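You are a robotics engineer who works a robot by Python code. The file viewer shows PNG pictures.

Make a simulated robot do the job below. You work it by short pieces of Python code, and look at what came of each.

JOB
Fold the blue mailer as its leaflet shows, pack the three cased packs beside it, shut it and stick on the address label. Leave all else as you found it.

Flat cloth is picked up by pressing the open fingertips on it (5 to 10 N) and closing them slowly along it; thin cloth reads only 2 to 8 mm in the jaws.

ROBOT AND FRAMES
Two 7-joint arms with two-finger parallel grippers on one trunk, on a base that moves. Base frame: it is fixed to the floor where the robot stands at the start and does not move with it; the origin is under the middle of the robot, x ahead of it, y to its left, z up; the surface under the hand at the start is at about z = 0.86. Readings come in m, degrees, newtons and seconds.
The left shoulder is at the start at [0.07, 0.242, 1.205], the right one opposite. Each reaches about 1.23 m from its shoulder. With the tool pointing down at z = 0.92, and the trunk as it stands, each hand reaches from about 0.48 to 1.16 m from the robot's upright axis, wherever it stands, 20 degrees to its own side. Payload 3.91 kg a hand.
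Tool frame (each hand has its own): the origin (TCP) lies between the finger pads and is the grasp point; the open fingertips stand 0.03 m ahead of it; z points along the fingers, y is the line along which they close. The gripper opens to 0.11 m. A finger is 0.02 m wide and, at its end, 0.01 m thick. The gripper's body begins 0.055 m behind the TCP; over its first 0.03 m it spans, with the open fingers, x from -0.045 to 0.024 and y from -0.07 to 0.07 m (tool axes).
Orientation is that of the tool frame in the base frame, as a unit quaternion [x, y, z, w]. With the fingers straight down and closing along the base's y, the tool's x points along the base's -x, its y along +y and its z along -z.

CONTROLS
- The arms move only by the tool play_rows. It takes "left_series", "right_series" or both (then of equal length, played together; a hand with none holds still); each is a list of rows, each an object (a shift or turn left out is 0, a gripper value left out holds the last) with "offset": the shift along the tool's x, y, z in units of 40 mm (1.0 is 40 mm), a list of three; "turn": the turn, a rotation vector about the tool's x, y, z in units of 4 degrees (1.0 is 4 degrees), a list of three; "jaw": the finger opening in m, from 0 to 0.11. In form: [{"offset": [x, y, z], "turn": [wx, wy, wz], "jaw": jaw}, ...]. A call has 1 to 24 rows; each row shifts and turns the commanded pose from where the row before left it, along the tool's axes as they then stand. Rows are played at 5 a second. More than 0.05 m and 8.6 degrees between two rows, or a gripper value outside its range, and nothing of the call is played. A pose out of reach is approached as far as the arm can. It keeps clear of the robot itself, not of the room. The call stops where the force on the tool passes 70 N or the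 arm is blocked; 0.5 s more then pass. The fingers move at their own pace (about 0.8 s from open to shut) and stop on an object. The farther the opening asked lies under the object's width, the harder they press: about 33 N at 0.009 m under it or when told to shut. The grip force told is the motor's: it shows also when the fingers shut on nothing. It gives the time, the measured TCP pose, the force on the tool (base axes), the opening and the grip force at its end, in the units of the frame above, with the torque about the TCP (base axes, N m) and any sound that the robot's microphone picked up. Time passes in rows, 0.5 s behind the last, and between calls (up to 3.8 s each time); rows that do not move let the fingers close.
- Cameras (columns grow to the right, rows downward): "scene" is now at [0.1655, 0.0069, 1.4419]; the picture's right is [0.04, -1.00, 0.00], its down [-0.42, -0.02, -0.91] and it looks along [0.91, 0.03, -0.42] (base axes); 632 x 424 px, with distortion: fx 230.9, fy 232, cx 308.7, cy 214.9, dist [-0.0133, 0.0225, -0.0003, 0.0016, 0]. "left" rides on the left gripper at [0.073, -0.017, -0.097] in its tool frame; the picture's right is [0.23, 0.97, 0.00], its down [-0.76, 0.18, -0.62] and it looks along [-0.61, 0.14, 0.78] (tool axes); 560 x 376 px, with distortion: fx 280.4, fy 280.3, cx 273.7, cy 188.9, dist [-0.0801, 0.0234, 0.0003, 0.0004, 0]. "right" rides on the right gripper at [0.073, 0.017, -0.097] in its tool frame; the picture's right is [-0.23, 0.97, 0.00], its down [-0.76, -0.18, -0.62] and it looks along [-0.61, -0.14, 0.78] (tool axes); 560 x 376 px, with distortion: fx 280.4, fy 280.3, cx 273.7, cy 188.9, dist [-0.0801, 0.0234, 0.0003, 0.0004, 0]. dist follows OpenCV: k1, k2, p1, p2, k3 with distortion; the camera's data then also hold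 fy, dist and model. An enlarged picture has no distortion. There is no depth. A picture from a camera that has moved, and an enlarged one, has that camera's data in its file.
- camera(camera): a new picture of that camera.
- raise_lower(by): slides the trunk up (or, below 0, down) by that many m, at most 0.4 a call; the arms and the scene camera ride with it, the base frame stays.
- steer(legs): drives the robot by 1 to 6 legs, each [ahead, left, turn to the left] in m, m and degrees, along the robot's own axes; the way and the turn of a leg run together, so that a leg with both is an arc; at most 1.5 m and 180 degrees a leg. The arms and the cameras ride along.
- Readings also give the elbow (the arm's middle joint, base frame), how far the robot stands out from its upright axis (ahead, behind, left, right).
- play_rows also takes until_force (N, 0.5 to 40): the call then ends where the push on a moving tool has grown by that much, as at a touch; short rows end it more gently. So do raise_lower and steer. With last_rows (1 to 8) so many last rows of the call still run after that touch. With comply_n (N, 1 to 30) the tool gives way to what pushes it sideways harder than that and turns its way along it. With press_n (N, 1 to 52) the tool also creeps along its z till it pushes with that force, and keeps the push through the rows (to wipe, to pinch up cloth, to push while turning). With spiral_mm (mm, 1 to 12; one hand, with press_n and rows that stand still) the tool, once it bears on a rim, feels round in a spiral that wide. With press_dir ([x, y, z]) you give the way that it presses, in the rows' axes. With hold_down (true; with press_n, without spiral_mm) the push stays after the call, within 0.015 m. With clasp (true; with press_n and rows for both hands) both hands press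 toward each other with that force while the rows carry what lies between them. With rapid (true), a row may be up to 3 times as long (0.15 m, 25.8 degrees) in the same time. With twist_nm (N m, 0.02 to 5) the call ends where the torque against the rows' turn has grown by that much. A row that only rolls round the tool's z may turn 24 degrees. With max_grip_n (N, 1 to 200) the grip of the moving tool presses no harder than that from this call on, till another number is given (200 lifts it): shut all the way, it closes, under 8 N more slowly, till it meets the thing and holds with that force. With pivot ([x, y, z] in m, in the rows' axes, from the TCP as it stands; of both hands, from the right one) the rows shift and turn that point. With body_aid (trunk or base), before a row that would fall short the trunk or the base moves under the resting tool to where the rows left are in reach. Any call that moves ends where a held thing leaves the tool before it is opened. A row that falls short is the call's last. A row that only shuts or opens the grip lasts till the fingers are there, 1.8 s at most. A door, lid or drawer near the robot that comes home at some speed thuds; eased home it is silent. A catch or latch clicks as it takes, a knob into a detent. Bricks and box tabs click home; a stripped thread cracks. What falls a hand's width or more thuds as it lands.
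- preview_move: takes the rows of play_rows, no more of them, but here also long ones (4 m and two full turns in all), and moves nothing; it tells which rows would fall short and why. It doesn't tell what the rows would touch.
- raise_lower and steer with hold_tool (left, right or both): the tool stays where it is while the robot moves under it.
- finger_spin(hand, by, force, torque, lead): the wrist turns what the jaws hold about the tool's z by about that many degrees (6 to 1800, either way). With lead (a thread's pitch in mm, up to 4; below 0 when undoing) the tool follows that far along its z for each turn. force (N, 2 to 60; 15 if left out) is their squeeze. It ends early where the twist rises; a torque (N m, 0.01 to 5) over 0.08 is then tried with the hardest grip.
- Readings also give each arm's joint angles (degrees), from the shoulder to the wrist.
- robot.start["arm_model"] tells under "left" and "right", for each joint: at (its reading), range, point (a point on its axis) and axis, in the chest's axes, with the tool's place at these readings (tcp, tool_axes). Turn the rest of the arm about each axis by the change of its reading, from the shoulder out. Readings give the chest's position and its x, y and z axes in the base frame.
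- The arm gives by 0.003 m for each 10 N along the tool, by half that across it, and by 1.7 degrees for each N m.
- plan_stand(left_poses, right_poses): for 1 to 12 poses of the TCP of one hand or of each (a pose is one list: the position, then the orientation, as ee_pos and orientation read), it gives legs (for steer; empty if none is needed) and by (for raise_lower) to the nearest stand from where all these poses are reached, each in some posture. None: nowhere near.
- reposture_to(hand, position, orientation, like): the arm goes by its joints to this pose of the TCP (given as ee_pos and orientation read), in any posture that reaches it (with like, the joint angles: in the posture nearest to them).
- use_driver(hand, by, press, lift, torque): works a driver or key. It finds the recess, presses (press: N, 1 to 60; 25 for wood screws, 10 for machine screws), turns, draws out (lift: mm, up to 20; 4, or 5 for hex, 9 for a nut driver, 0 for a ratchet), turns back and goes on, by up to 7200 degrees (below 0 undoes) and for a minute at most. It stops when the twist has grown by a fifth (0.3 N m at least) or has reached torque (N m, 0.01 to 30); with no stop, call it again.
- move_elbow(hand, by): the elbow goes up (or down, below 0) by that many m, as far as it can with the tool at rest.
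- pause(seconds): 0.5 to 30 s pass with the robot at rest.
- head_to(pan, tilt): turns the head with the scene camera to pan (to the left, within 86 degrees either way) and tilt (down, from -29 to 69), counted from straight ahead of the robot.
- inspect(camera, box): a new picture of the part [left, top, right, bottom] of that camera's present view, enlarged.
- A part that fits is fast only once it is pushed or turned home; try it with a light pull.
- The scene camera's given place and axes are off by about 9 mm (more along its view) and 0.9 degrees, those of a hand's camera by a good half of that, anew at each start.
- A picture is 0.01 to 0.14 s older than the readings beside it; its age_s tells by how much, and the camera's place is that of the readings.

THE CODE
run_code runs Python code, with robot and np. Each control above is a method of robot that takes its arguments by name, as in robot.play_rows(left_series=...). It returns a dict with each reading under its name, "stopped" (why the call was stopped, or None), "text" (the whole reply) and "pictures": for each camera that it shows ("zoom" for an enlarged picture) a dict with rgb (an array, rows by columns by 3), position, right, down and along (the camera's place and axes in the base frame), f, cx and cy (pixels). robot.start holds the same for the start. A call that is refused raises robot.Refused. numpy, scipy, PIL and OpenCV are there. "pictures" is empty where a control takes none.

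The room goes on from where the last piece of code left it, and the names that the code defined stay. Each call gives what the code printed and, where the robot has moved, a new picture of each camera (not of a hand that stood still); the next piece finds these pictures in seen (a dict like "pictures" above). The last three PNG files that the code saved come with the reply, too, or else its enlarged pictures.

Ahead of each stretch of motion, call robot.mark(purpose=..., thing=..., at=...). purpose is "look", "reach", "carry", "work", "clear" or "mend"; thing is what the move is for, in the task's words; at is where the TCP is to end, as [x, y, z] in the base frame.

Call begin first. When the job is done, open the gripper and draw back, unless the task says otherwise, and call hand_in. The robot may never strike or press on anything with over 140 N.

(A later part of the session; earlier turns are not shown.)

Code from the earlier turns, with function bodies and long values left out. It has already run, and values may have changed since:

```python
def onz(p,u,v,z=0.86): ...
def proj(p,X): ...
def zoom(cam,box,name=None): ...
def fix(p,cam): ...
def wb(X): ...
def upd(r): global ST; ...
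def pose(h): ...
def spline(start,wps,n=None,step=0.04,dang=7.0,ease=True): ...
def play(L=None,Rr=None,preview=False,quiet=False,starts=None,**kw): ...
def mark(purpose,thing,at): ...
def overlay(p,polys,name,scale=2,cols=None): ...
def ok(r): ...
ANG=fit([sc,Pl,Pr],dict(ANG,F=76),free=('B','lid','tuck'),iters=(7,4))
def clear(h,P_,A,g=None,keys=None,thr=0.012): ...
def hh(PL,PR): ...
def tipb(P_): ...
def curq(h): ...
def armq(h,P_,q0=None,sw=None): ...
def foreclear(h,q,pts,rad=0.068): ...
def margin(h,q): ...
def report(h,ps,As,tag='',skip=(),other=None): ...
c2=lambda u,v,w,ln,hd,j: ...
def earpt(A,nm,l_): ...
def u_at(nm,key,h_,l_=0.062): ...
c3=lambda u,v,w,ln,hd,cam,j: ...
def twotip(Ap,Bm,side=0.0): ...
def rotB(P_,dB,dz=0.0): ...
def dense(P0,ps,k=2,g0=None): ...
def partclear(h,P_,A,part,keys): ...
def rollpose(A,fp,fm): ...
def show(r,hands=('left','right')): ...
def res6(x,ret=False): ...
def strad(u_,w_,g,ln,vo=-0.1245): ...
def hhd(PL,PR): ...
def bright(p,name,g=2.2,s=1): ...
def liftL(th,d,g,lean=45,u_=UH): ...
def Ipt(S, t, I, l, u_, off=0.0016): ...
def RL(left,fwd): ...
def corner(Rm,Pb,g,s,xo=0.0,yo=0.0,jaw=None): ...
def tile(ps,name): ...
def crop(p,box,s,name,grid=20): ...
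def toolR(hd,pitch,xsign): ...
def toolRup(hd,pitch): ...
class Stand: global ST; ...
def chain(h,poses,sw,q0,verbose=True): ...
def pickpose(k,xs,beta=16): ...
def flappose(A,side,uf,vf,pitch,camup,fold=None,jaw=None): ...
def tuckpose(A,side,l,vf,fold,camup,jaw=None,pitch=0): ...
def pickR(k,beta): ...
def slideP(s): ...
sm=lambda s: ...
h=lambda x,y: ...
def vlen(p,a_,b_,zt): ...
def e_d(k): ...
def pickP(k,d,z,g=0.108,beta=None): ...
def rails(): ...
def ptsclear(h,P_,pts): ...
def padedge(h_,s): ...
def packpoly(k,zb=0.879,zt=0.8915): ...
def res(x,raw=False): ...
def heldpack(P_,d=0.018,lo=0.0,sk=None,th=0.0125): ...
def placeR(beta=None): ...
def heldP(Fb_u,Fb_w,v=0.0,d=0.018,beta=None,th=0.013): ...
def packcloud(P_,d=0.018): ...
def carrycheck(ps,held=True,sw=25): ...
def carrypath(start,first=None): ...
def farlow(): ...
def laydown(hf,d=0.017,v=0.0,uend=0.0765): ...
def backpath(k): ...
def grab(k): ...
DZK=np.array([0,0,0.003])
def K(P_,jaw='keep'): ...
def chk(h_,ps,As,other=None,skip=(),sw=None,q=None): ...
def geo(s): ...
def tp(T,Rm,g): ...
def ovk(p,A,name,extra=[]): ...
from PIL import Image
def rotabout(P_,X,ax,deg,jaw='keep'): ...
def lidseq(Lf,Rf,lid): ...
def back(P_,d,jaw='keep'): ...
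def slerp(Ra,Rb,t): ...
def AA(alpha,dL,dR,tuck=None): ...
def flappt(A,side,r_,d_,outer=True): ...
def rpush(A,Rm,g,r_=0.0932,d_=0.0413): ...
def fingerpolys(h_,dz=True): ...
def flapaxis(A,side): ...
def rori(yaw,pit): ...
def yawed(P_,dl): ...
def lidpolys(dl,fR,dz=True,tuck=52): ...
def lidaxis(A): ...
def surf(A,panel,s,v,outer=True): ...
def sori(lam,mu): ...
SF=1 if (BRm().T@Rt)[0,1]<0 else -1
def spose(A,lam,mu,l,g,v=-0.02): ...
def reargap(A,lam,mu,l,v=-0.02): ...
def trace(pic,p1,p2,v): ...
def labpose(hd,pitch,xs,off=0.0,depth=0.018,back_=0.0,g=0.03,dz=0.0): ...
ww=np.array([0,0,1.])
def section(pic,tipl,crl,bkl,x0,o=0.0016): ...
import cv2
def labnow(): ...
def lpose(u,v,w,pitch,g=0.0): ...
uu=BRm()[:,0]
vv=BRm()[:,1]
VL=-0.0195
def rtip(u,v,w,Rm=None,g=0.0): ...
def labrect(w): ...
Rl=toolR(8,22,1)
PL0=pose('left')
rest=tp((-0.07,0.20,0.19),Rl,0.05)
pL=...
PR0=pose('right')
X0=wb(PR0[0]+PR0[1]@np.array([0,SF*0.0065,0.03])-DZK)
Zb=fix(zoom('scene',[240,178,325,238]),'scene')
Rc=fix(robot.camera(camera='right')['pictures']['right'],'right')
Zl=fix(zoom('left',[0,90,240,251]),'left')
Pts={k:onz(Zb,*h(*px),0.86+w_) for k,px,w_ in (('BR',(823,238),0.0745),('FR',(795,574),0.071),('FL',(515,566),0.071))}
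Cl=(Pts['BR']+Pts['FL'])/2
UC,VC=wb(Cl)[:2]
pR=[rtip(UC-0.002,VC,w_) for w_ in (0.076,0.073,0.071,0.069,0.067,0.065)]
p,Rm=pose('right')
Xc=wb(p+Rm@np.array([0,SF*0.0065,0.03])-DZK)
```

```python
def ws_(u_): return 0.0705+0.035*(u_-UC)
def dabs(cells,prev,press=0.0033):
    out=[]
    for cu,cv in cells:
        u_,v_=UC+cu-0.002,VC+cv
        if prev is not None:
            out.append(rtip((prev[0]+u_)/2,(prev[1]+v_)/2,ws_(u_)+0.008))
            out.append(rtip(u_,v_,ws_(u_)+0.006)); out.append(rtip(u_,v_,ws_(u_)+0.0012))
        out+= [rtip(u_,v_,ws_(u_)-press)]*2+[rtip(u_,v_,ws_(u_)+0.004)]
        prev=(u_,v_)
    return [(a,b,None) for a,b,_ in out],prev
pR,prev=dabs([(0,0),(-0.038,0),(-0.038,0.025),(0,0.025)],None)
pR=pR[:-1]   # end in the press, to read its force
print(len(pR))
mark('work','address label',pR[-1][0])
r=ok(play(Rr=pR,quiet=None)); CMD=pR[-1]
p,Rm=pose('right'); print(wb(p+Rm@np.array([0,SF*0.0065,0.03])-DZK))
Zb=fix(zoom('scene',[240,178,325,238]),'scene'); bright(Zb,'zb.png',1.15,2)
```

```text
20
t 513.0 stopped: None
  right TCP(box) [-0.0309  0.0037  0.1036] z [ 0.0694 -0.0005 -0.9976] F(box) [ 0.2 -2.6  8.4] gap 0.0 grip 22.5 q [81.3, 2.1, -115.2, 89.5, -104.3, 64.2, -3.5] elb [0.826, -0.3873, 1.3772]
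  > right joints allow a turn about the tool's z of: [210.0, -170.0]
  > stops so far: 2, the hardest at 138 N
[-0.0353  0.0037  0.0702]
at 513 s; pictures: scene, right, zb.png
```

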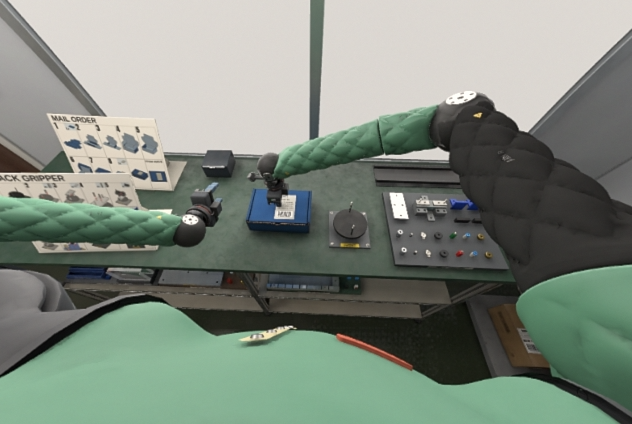

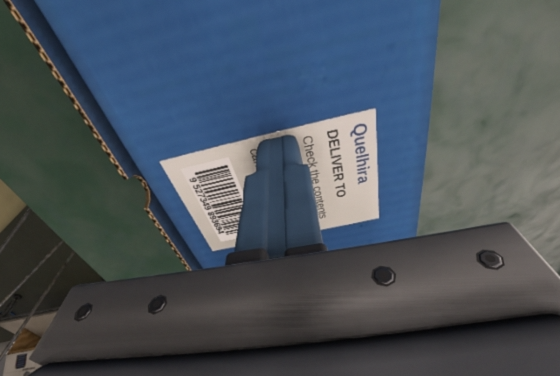

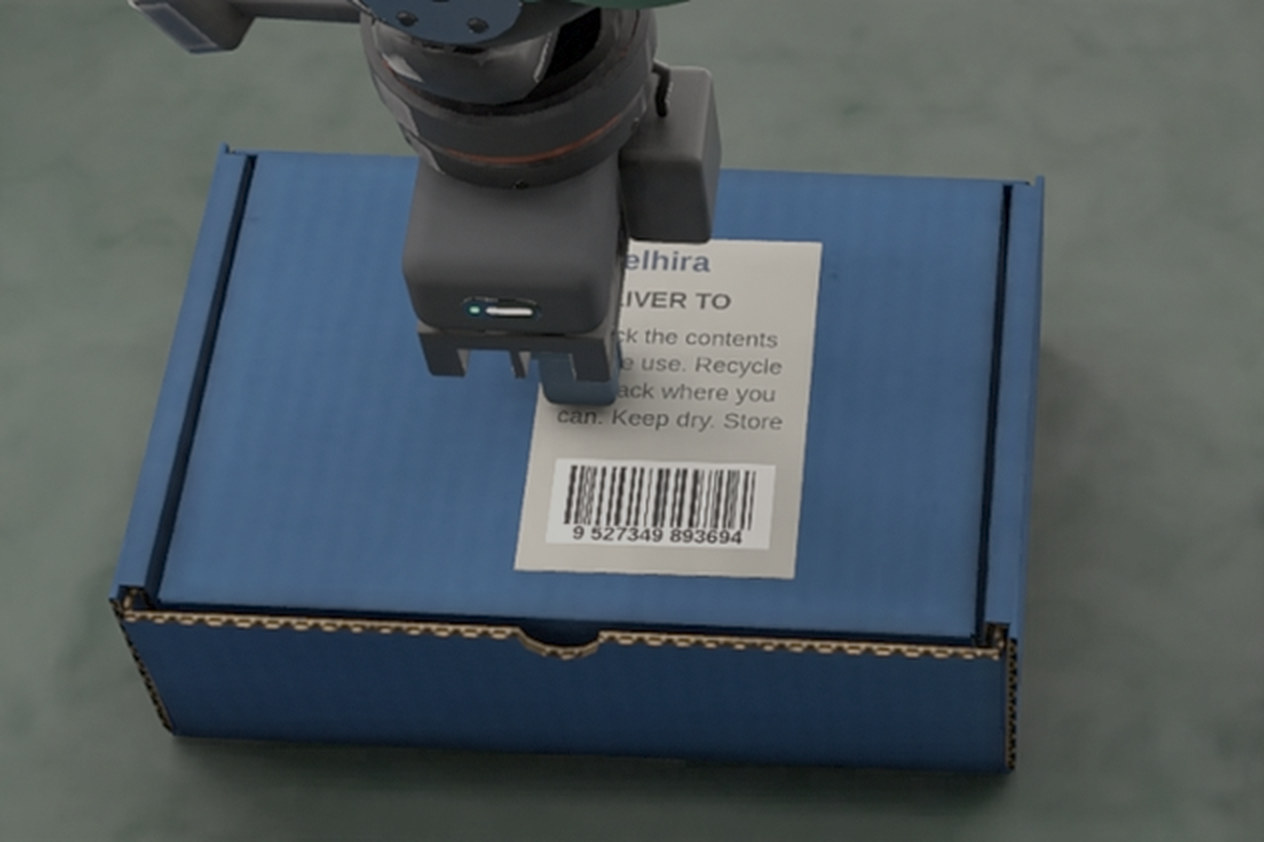

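```python
pR,prev=dabs([(0.038,0.025),(0.038,-0.025),(0,-0.025),(-0.038,-0.025)],prev)
pR=[(CMD[0]+ww*0.0073,CMD[1],None)]+pR[:-1]
print(len(pR))
mark('work','address label',pR[-1][0])
r=ok(play(Rr=pR,quiet=None,starts={'right':CMD[:2]})); CMD=pR[-1]
p,Rm=pose('right'); print(wb(p+Rm@np.array([0,SF*0.0065,0.03])-DZK))
Zb=fix(zoom('scene',[240,178,325,238]),'scene'); bright(Zb,'zb.png',1.15,2)
```

```text
24
t 518.0 stopped: None
  right TCP(box) [-0.0683 -0.0453  0.1036] z [ 0.0666 -0.0004 -0.9978] F(box) [ 0.4 -0.3  7.5] gap 0.0 grip 23.1 q [81.8, 7.4, -116.6, 97.9, -107.8, 63.9, 0.4] elb [0.8228, -0.4395, 1.3836]
  > right joints allow a turn about the tool's z of: [210.0, -170.0]
  > stops so far: 2, the hardest at 138 N
[-0.0728 -0.0453  0.0702]
at 518 s; pictures: scene, right, zb.png
```

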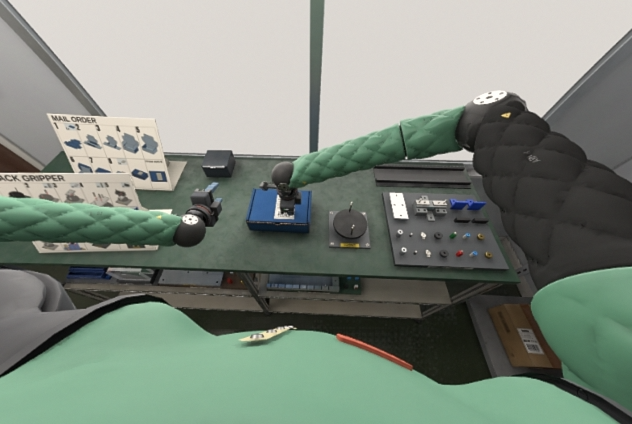

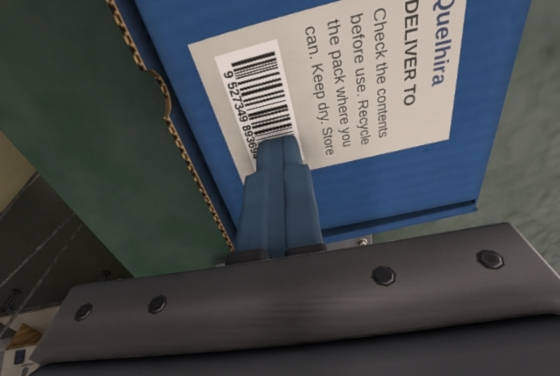

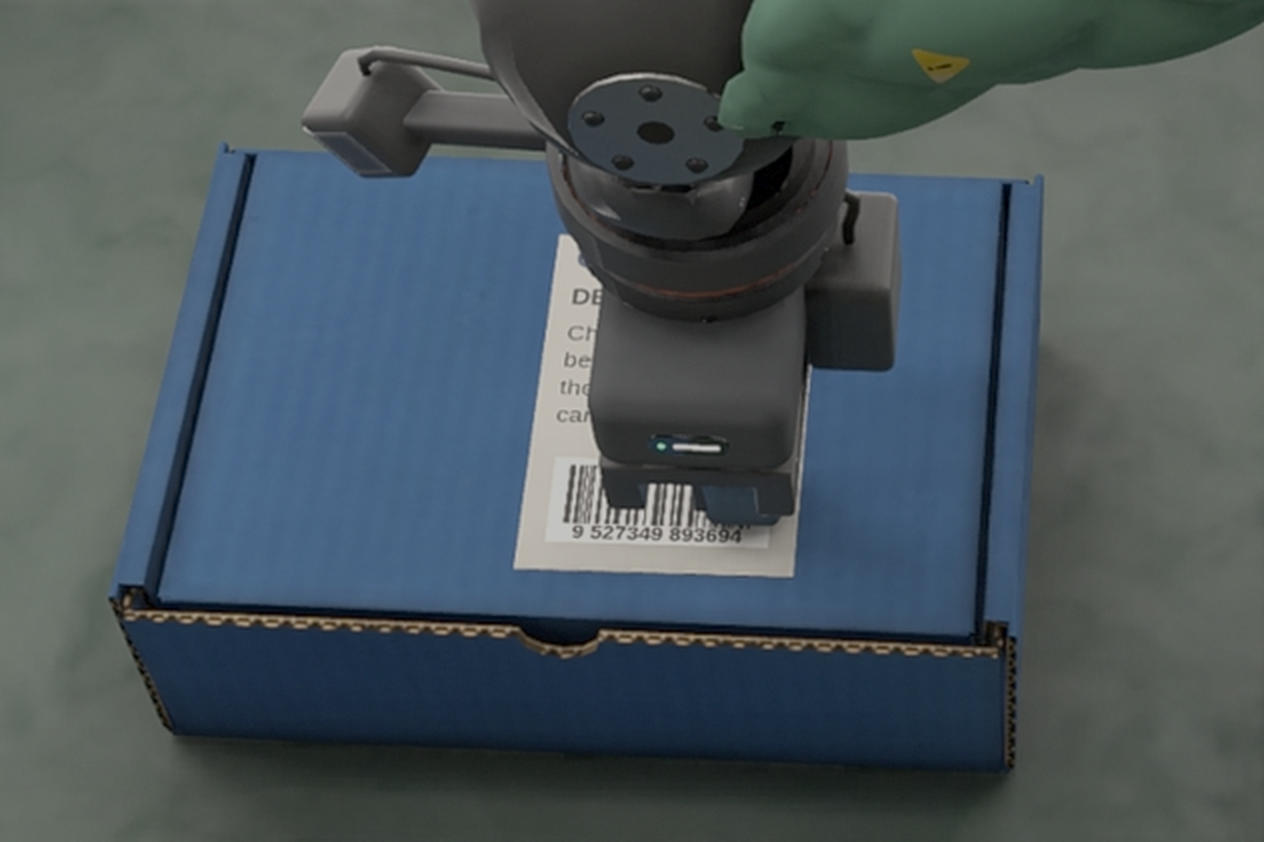

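```python
restR=tp((-0.13,-0.16,0.25),sori(4,8),0.05)
pR=[(CMD[0]+ww*0.010,CMD[1],None)]+spline((CMD[0]+ww*0.010,CMD[1]),[(CMD[0]+ww*0.06-vv*0.01,CMD[1],0.05),restR],step=0.04)
mark('clear','mailer',restR[0])
r=ok(play(Rr=pR,starts={'right':CMD[:2]}))
Zb=fix(zoom('scene',[240,178,325,238]),'scene'); bright(Zb,'zb.png',1.3,2)
Zl=fix(zoom('left',[0,90,240,251]),'left'); bright(Zl,'l0.png',1.6,2)
S0=robot.camera(camera='scene')['pictures']['scene']
Za=zoom('scene',[10,100,530,290]); Image.fromarray(Za['rgb']).resize((Za['rgb'].shape[1]*2,Za['rgb'].shape[0]*2),Image.LANCZOS).save('s0.png')
```

```text
t 520.0 stopped: None
  left TCP(box) [-0.0972  0.1991  0.2035] z [ 0.9282  0.004  -0.372 ] F(box) [ 0.4 -0.2  0.9] gap 0.0499 grip 0.1 q [62.4, 79.4, -111.8, 133.9, -29.1, -66.8, 23.2] elb [0.4039, 0.6084, 1.406]
  right TCP(box) [-0.1324 -0.1624  0.2841] z [ 0.0724  0.1381 -0.9878] F(box) [-0.6 -0.1  0.1] gap 0.0498 grip 0.1 q [93.7, 26.9, -111.1, 122.9, -103.1, 63.9, 0.9] elb [0.7888, -0.6139, 1.4965]
  > right joints allow a turn about the tool's z of: [180.0, -170.0]
  > stops so far: 2, the hardest at 138 N
at 520 s; pictures: scene, right, zb.png, l0.png, s0.png
```

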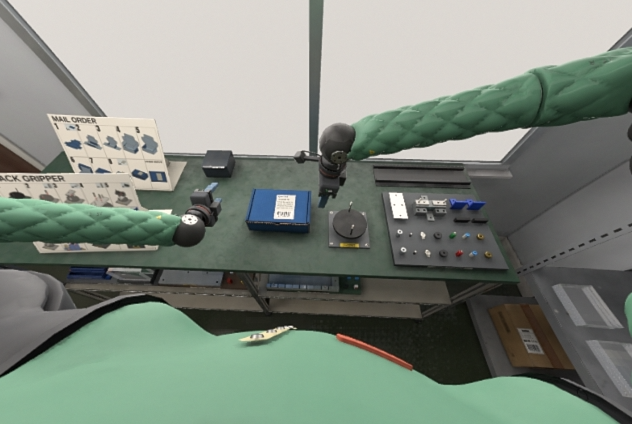

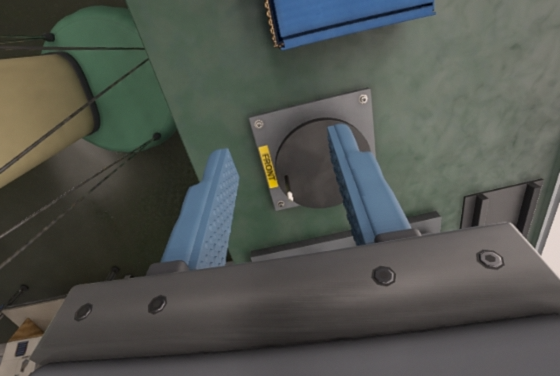

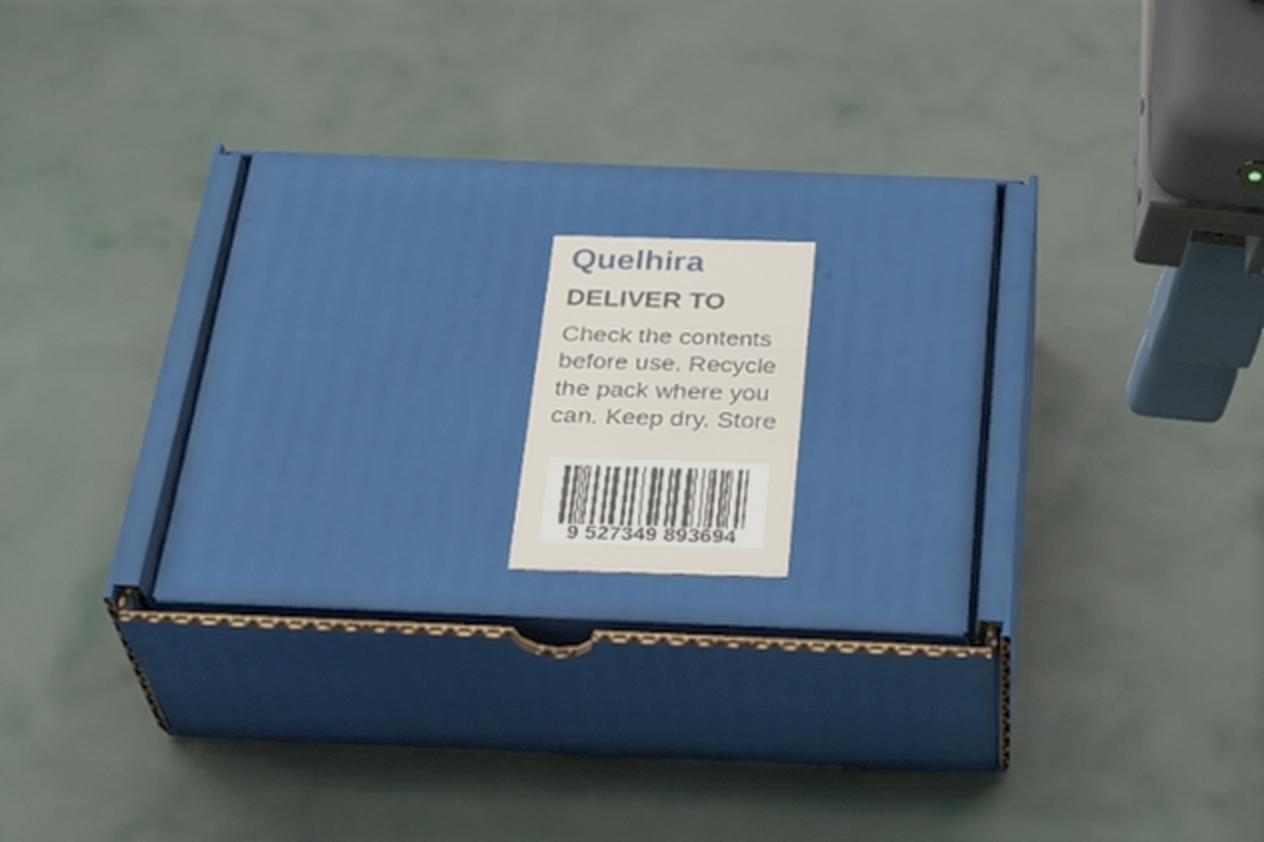

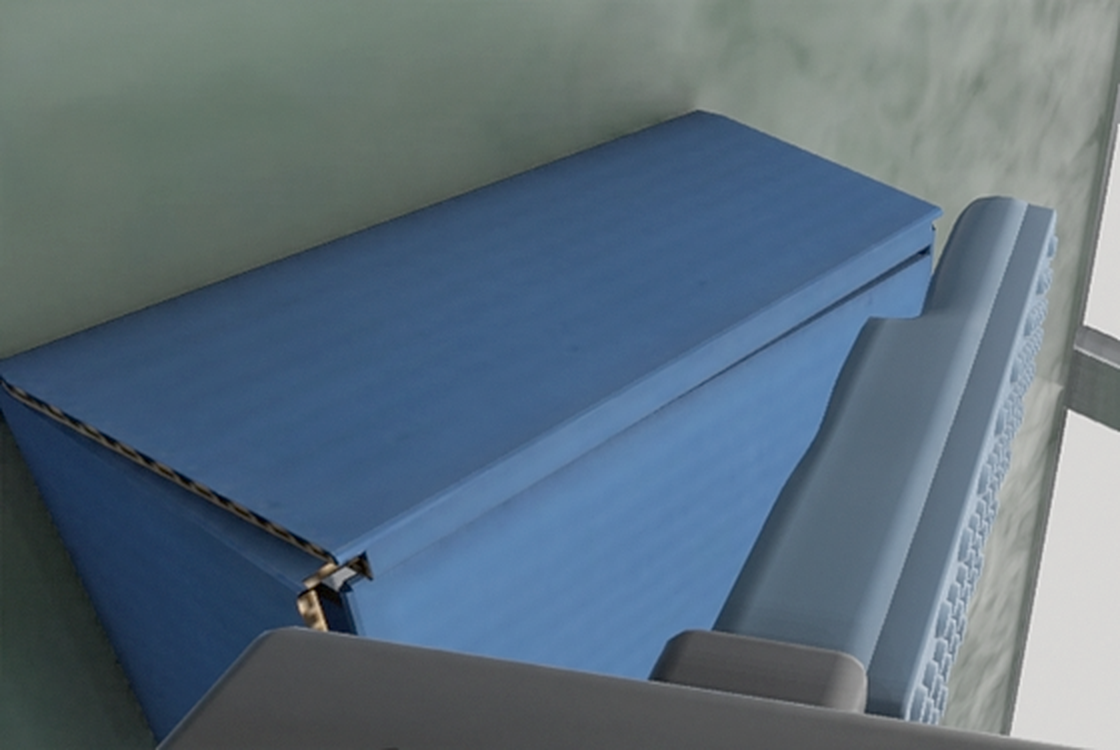

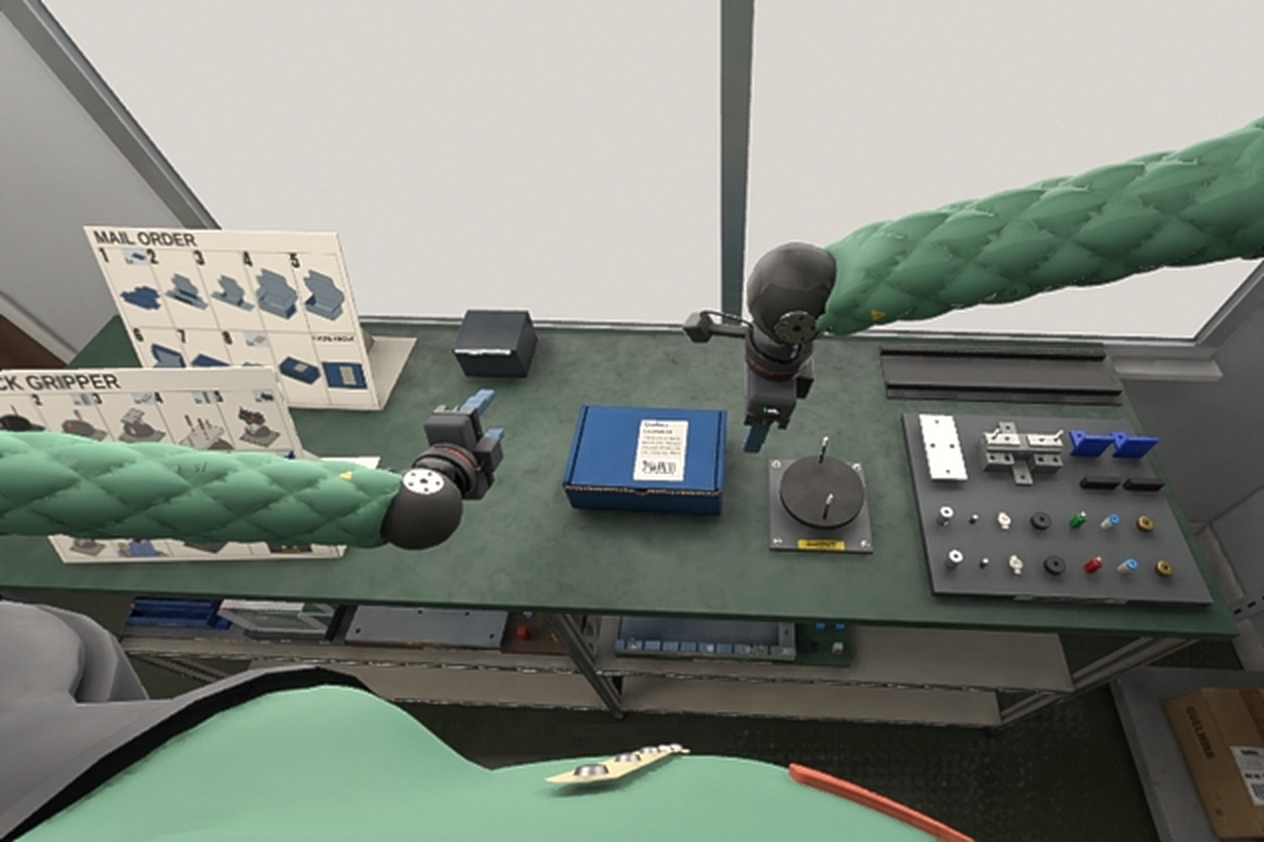

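```python
r=upd(robot.pause(seconds=4))
Zb2=fix(zoom('scene',[240,178,325,238]),'scene')
print('picture change',np.abs(cv2.GaussianBlur(Zb2['rgb'].astype(float),(0,0),1.5)-cv2.GaussianBlur(Zb['rgb'].astype(float),(0,0),1.5))[60:400,40:530].max())
bright(Zb2,'zb.png',1.3,2)
bx_=np.array([wb(onz(Zb2,*h(*px),0.936)) for px in ((216,146),(1038,177),(1011,637),(104,599))]); lb=np.array([wb(onz(Zb2,*h(*px),0.86+w_)) for px,w_ in (((554,236),0.0745),((816,242),0.0745),((789,577),0.0715),((508,568),0.0715))])
print('label centre from box centre',np.round(lb.mean(0)-bx_.mean(0),4),'turn',np.degrees(np.arctan2(*((lb[0]+lb[1]-lb[2]-lb[3])[1::-1])))-np.degrees(np.arctan2(*((bx_[0]+bx_[1]-bx_[2]-bx_[3])[1::-1]))))
def rect(p,z=0.86):
    xs_=np.linspace(1.4,0.5,450); ys_=np.linspace(1.05,-1.0,1025); X,Y=np.meshgrid(xs_,ys_,indexing='ij')
    uv=proj(p,np.c_[X.ravel(),Y.ravel(),np.full(X.size,z)]).reshape(450,1025,2).astype(np.float32)
    return cv2.remap(p['rgb'],uv[...,0],uv[...,1],cv2.INTER_CUBIC)
S0=fix(robot.camera(camera='scene')['pictures']['scene'],'scene'); Sa=fix(robot.start['pictures']['scene'],'scene')
Image.fromarray(np.vstack([rect(Sa),rect(S0)])).save('cmp.png')
```

```text
picture change 45.44756862196441
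label centre from box centre [-0.0044 -0.0213 -0.003 ] turn 0.9995067263439208
at 524 s; pictures: scene, zb.png, cmp.png
```

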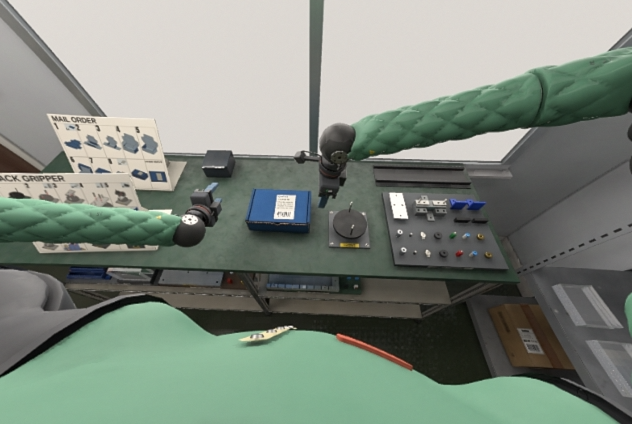

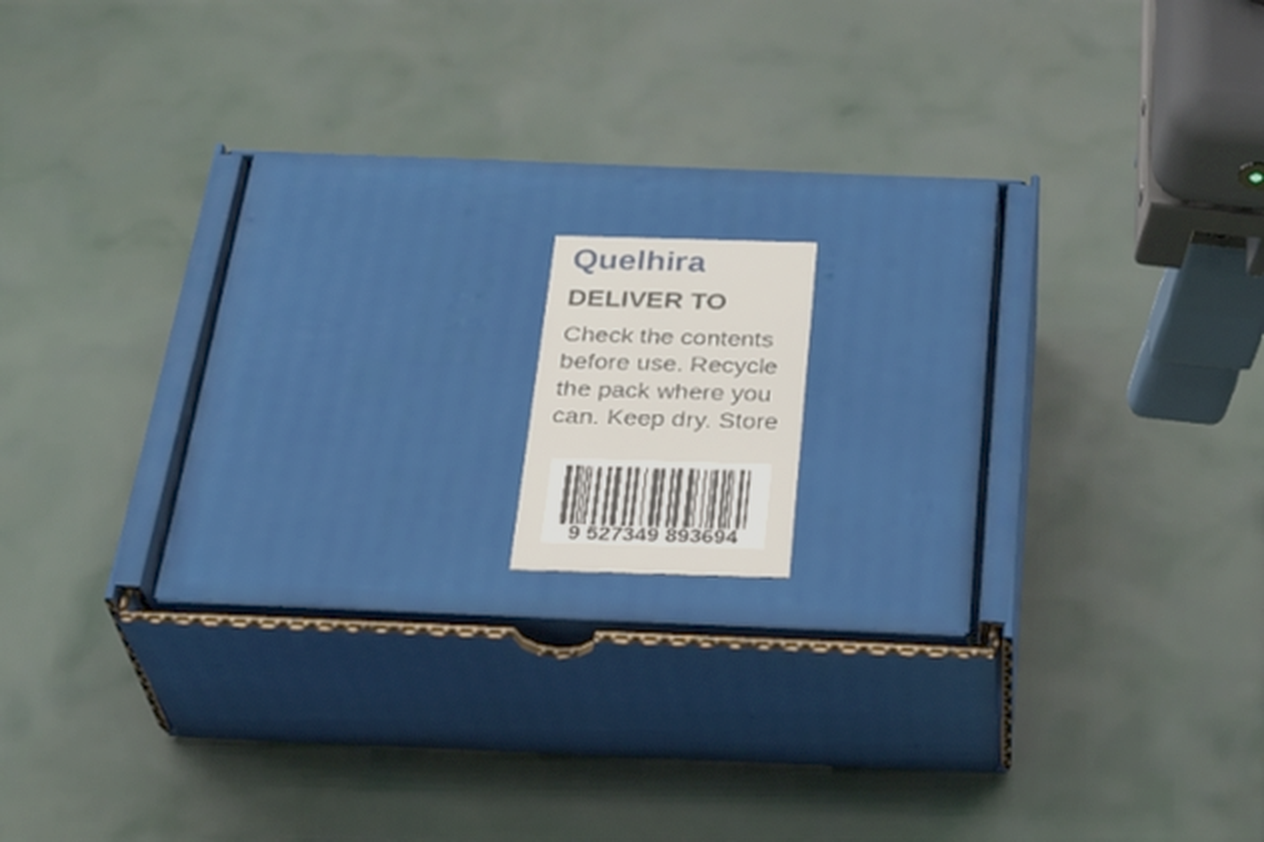

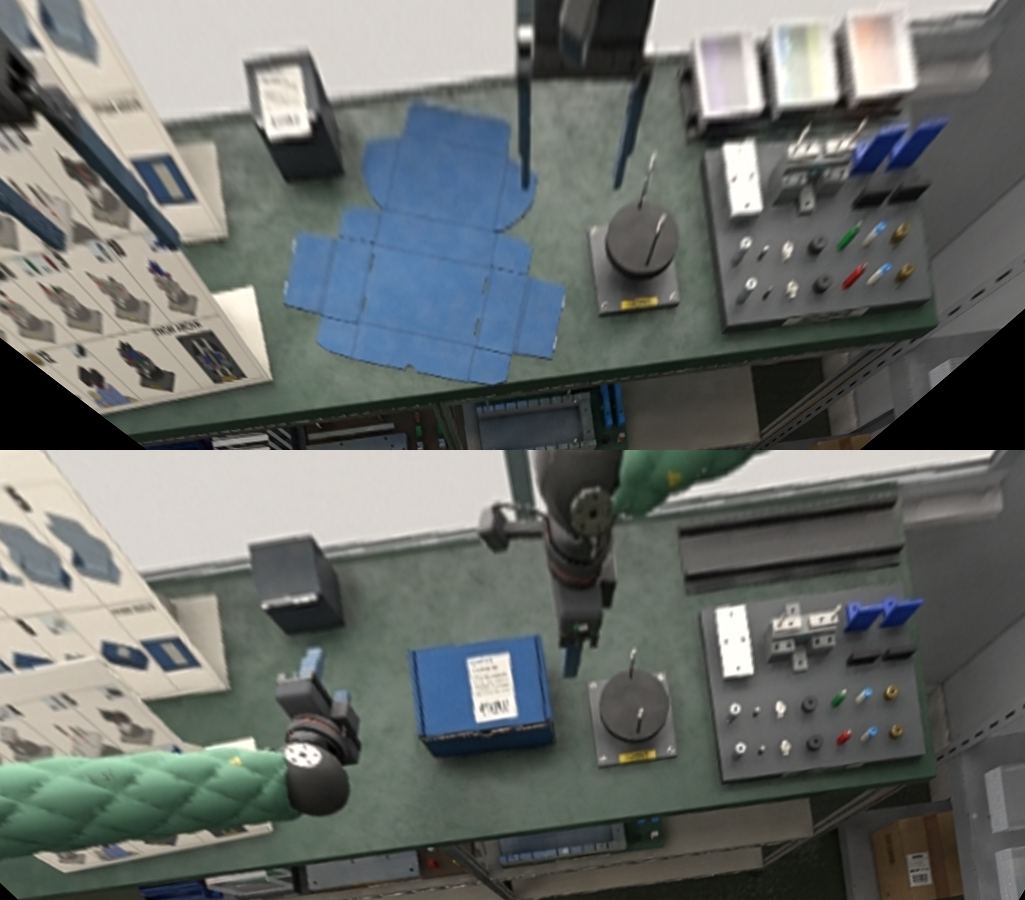

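Request:
hand_in()

```text
Handed in.
```

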